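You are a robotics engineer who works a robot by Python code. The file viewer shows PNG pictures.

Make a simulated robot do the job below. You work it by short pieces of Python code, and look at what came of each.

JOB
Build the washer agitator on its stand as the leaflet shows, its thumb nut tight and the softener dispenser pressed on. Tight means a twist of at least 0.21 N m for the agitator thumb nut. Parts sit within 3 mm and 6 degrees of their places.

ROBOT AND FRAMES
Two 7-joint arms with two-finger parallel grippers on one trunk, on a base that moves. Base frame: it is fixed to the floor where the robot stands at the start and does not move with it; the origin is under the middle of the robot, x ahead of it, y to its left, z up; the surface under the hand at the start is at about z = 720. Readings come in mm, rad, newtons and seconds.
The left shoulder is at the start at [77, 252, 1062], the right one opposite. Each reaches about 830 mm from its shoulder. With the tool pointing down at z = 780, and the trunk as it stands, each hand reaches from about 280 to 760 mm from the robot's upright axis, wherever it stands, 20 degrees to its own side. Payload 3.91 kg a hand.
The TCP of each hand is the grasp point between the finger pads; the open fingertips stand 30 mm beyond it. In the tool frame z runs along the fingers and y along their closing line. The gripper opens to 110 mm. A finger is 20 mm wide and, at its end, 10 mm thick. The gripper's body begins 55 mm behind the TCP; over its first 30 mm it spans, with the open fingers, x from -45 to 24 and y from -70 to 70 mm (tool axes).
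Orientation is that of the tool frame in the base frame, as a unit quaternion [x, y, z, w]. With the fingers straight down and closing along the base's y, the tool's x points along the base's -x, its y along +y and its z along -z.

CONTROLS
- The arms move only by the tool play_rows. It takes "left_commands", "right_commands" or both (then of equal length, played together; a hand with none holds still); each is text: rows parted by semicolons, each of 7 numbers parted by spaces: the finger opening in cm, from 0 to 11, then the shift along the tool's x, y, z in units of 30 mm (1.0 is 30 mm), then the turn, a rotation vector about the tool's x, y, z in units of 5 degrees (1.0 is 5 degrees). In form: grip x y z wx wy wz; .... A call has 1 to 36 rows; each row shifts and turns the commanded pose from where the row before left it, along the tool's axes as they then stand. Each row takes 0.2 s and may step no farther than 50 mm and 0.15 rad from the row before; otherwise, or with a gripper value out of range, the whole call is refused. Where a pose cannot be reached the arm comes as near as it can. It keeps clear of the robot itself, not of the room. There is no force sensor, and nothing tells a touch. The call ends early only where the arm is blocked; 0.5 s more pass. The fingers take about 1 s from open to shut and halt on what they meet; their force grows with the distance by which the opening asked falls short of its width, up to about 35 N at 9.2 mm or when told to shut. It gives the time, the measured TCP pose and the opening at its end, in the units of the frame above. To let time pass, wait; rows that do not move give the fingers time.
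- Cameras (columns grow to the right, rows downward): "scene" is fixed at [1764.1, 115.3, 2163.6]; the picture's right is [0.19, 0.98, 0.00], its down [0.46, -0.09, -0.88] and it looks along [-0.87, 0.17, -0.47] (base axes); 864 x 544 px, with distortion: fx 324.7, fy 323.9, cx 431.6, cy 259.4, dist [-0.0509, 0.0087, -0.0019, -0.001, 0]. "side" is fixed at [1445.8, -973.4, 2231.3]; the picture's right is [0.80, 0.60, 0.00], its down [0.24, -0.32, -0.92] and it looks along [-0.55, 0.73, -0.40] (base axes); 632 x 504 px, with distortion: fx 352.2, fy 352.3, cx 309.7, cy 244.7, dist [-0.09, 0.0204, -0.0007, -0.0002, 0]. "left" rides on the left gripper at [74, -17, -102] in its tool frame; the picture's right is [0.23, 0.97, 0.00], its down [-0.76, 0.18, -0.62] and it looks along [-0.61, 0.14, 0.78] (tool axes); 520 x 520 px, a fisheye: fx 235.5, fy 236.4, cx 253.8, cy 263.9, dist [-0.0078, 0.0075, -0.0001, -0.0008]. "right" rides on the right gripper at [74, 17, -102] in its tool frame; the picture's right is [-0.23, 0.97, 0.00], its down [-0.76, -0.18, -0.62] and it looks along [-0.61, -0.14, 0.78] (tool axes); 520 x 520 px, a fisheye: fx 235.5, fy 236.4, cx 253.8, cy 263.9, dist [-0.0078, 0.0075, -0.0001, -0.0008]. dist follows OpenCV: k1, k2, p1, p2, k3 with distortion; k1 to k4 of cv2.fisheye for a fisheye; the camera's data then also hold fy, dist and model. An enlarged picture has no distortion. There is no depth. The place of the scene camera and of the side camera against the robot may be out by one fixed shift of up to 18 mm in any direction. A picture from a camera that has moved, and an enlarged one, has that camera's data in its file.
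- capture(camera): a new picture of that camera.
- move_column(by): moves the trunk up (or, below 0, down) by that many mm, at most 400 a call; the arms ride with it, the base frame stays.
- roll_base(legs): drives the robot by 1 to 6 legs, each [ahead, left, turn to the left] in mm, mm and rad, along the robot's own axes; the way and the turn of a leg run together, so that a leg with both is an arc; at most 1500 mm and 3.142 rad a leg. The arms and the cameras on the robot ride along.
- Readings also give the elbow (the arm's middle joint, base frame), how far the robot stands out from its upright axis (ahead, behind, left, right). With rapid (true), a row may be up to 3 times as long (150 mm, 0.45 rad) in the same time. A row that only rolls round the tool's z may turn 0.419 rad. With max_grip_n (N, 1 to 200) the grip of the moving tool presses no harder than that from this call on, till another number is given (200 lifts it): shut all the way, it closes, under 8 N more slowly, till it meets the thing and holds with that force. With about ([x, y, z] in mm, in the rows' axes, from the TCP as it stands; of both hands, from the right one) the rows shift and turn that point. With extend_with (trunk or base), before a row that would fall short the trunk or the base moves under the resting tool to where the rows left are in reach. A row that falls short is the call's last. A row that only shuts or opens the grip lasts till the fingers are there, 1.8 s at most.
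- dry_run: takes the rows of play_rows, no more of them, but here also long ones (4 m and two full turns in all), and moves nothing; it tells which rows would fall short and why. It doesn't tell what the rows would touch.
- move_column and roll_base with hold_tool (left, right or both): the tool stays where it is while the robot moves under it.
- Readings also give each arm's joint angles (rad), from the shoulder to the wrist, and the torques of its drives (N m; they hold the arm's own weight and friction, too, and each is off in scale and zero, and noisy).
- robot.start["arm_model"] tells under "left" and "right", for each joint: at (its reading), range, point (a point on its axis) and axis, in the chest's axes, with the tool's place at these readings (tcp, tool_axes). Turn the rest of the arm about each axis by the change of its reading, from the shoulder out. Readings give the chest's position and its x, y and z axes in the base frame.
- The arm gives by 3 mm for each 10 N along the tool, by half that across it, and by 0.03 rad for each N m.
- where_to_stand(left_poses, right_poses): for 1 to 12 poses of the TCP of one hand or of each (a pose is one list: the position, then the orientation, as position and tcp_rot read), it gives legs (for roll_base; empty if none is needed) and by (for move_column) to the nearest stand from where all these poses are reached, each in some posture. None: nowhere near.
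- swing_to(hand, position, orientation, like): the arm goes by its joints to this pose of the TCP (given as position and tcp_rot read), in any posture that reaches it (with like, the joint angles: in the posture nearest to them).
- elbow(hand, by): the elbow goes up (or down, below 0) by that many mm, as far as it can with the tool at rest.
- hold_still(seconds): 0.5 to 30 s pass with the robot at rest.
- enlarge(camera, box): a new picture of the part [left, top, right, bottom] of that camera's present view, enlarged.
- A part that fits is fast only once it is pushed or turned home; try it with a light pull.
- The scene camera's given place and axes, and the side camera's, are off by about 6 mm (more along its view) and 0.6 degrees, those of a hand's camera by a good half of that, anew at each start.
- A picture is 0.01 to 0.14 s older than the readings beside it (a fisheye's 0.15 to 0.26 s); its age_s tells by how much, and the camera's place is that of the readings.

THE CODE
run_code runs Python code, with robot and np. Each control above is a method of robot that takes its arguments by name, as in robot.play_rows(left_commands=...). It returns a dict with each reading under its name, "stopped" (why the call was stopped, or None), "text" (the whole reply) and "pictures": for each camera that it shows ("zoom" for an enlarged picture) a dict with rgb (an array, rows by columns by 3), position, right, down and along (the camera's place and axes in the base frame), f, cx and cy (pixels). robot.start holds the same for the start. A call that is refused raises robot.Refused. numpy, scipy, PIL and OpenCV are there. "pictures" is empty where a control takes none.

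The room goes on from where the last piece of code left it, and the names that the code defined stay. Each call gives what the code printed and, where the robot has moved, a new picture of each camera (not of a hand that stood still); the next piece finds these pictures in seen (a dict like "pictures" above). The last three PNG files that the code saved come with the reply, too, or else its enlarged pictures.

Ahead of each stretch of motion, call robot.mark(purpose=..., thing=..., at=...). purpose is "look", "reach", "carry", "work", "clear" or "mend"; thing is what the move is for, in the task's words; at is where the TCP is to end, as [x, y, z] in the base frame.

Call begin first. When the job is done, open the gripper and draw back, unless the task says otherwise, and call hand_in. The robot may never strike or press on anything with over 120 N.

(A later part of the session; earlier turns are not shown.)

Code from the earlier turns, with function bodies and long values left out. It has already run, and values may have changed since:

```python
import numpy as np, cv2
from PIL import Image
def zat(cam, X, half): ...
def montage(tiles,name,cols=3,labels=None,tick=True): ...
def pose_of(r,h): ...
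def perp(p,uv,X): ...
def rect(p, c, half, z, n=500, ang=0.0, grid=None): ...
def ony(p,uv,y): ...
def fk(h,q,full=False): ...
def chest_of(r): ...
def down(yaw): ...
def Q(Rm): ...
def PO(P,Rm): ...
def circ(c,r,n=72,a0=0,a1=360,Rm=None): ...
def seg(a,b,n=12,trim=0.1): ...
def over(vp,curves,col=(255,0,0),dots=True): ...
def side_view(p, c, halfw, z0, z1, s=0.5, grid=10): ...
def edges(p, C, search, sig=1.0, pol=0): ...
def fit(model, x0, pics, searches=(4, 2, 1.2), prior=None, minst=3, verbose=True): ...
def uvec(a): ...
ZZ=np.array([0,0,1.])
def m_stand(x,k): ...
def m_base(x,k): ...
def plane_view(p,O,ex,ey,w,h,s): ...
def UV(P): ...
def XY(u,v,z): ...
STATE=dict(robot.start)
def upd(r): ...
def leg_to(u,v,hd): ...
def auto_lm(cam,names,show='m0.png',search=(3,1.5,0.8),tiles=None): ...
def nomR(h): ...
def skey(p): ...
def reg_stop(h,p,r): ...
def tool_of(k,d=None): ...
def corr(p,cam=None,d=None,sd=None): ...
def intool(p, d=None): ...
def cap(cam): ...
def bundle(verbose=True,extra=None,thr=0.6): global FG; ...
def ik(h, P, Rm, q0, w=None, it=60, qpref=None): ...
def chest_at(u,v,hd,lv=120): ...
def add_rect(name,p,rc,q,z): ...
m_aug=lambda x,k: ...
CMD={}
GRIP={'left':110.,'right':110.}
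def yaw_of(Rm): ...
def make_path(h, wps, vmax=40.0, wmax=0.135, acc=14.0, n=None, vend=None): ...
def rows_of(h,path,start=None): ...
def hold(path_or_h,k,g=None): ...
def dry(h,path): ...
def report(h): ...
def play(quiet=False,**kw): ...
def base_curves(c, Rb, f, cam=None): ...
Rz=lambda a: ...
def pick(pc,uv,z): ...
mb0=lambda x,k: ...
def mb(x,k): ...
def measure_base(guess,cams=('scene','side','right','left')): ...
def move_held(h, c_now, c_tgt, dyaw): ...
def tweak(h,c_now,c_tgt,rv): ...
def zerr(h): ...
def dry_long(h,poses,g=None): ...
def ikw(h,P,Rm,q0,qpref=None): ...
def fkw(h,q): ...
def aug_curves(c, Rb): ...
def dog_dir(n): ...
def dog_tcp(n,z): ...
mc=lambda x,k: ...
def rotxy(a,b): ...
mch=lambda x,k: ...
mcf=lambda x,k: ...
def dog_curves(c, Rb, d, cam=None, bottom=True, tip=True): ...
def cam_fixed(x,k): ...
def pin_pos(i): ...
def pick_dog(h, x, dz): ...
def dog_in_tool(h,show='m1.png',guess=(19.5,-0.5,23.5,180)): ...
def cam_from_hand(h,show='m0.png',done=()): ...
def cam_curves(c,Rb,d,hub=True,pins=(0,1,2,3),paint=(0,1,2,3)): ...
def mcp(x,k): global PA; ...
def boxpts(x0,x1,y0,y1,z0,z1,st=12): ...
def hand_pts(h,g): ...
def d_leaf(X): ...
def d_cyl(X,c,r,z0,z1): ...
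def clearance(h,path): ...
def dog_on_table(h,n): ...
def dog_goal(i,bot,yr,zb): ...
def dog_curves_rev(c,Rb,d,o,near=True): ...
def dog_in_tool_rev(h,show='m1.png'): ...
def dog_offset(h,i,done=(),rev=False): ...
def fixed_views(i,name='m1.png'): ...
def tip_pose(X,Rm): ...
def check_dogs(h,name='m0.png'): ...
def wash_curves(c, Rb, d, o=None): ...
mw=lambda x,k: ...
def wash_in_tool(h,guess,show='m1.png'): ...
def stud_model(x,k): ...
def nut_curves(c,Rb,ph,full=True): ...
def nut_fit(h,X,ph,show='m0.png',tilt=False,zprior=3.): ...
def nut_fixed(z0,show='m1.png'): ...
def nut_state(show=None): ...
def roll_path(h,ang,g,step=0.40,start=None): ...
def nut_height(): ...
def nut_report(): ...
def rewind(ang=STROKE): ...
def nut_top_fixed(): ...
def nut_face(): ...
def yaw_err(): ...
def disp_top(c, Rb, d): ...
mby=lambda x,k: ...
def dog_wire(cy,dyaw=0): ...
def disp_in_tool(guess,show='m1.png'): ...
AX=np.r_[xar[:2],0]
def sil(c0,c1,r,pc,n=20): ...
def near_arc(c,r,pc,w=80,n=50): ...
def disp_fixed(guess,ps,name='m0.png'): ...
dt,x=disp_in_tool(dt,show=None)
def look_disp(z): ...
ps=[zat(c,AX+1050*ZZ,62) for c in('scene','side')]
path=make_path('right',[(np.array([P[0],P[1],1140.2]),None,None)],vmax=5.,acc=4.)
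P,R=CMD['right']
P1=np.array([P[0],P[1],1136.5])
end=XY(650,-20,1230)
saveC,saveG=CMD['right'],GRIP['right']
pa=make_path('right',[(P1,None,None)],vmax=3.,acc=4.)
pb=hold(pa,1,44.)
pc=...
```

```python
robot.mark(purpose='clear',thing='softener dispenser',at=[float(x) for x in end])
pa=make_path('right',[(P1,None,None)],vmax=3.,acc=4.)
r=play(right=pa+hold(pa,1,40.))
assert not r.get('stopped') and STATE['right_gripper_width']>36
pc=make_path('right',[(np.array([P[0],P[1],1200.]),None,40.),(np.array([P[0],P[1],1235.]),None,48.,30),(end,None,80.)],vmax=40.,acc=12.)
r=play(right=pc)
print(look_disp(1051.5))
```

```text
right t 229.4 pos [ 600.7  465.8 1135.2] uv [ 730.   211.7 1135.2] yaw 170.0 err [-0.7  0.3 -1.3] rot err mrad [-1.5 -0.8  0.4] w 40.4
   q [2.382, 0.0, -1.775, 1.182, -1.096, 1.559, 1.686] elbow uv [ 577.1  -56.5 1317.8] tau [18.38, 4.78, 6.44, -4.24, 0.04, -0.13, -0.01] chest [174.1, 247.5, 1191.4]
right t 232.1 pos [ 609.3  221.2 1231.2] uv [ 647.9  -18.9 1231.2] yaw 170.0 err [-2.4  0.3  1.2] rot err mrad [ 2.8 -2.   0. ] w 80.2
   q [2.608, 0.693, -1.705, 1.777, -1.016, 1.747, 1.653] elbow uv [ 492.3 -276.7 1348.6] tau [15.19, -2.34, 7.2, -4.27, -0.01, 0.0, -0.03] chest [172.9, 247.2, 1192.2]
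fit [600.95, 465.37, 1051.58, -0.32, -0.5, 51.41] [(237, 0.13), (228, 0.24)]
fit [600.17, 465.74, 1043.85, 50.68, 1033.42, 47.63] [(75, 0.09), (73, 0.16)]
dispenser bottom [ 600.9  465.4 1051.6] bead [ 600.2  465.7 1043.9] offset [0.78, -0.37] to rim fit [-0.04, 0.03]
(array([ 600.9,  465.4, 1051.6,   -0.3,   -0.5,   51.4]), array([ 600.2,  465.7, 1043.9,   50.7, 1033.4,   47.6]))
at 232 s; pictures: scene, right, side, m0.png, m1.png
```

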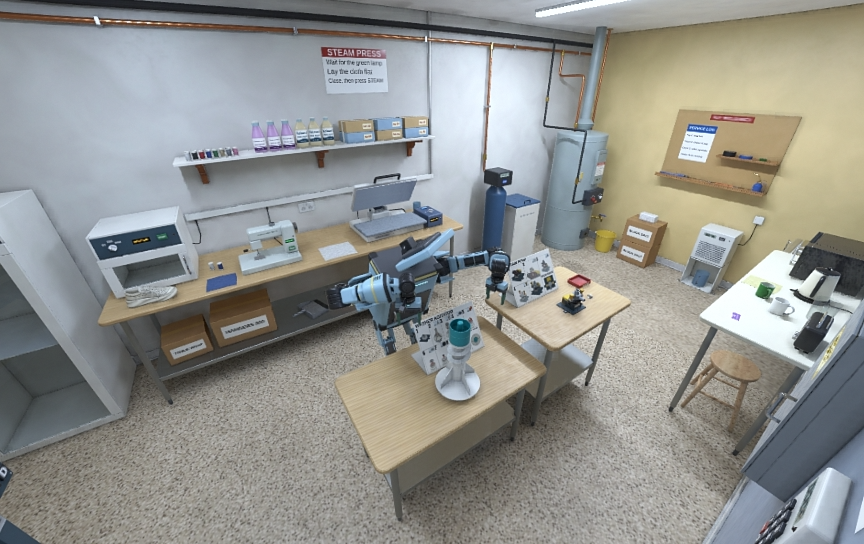

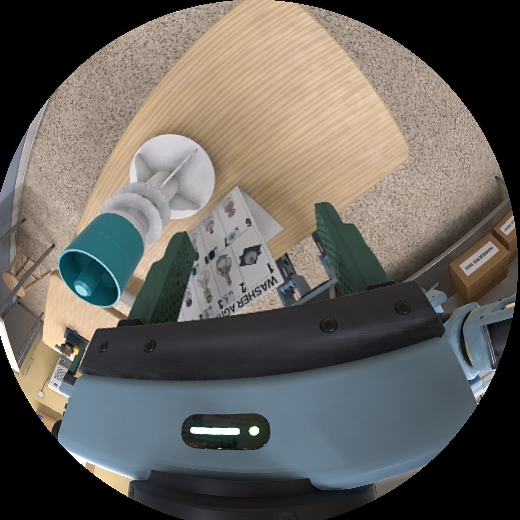

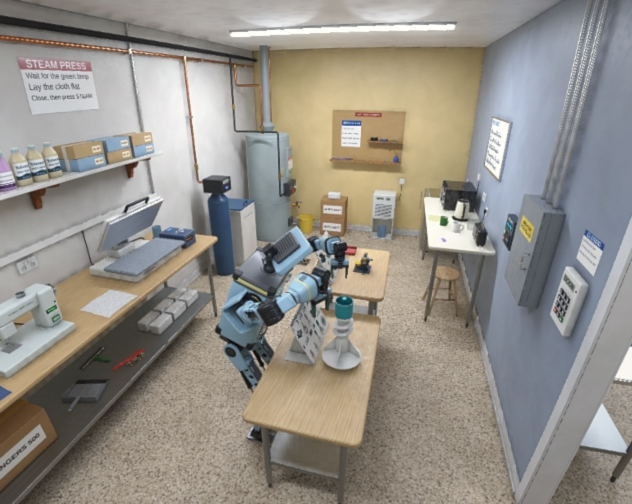

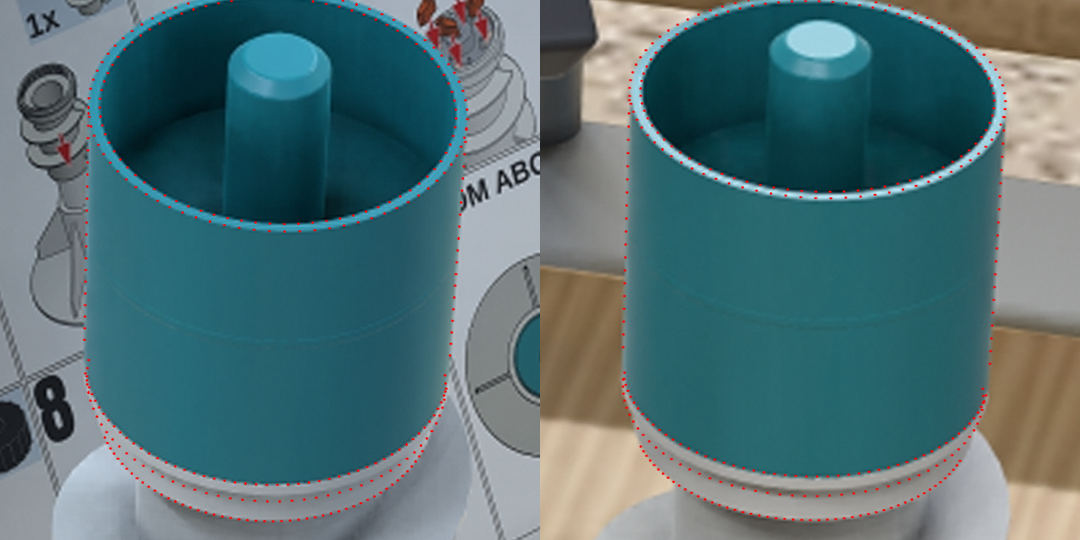

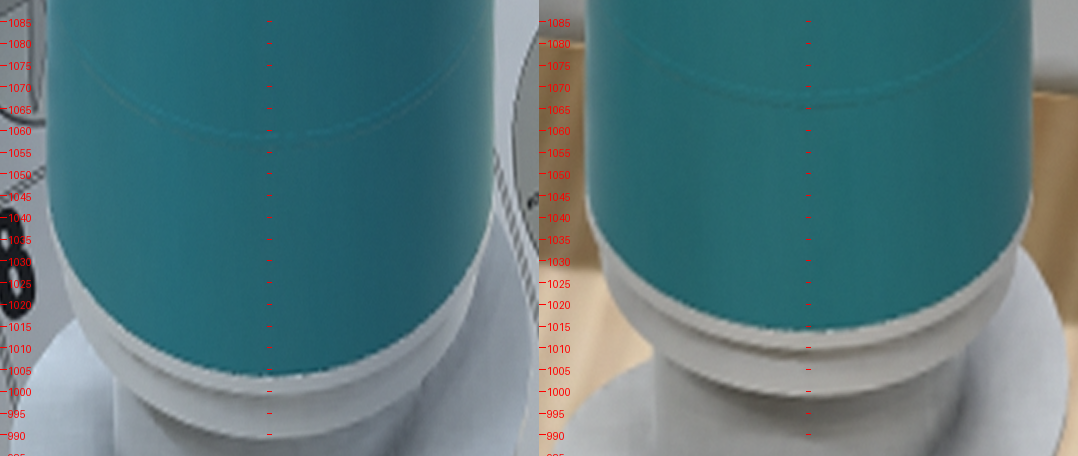

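```python
ps=[zat(c,AX+930*ZZ,330) for c in('scene','side')]
Image.fromarray(ps[0]['rgb']).save('m0.png');Image.fromarray(ps[1]['rgb']).save('m1.png')
```

```text
at 232 s; pictures: m0.png, m1.png
```

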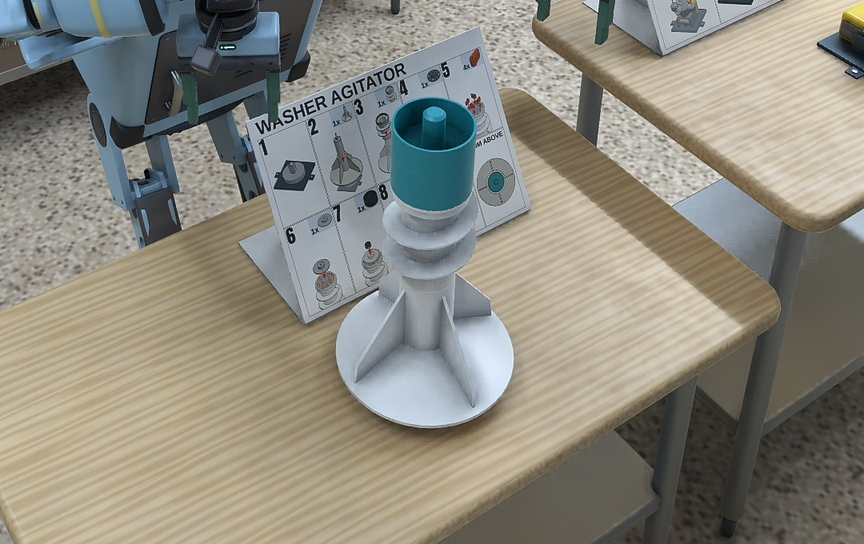

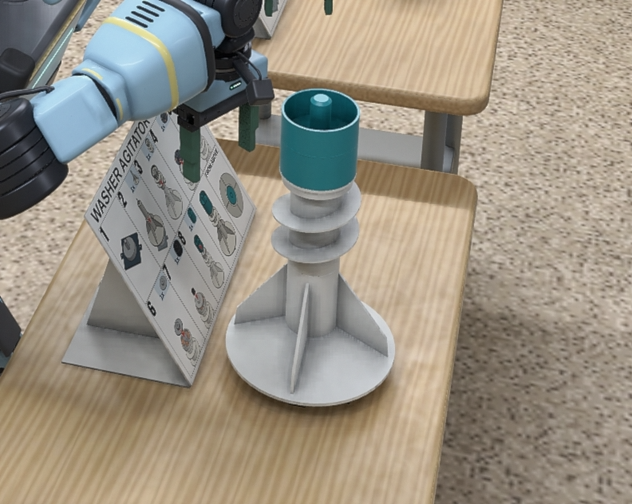

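Request:
hand_in()

```text
Handed in.
```

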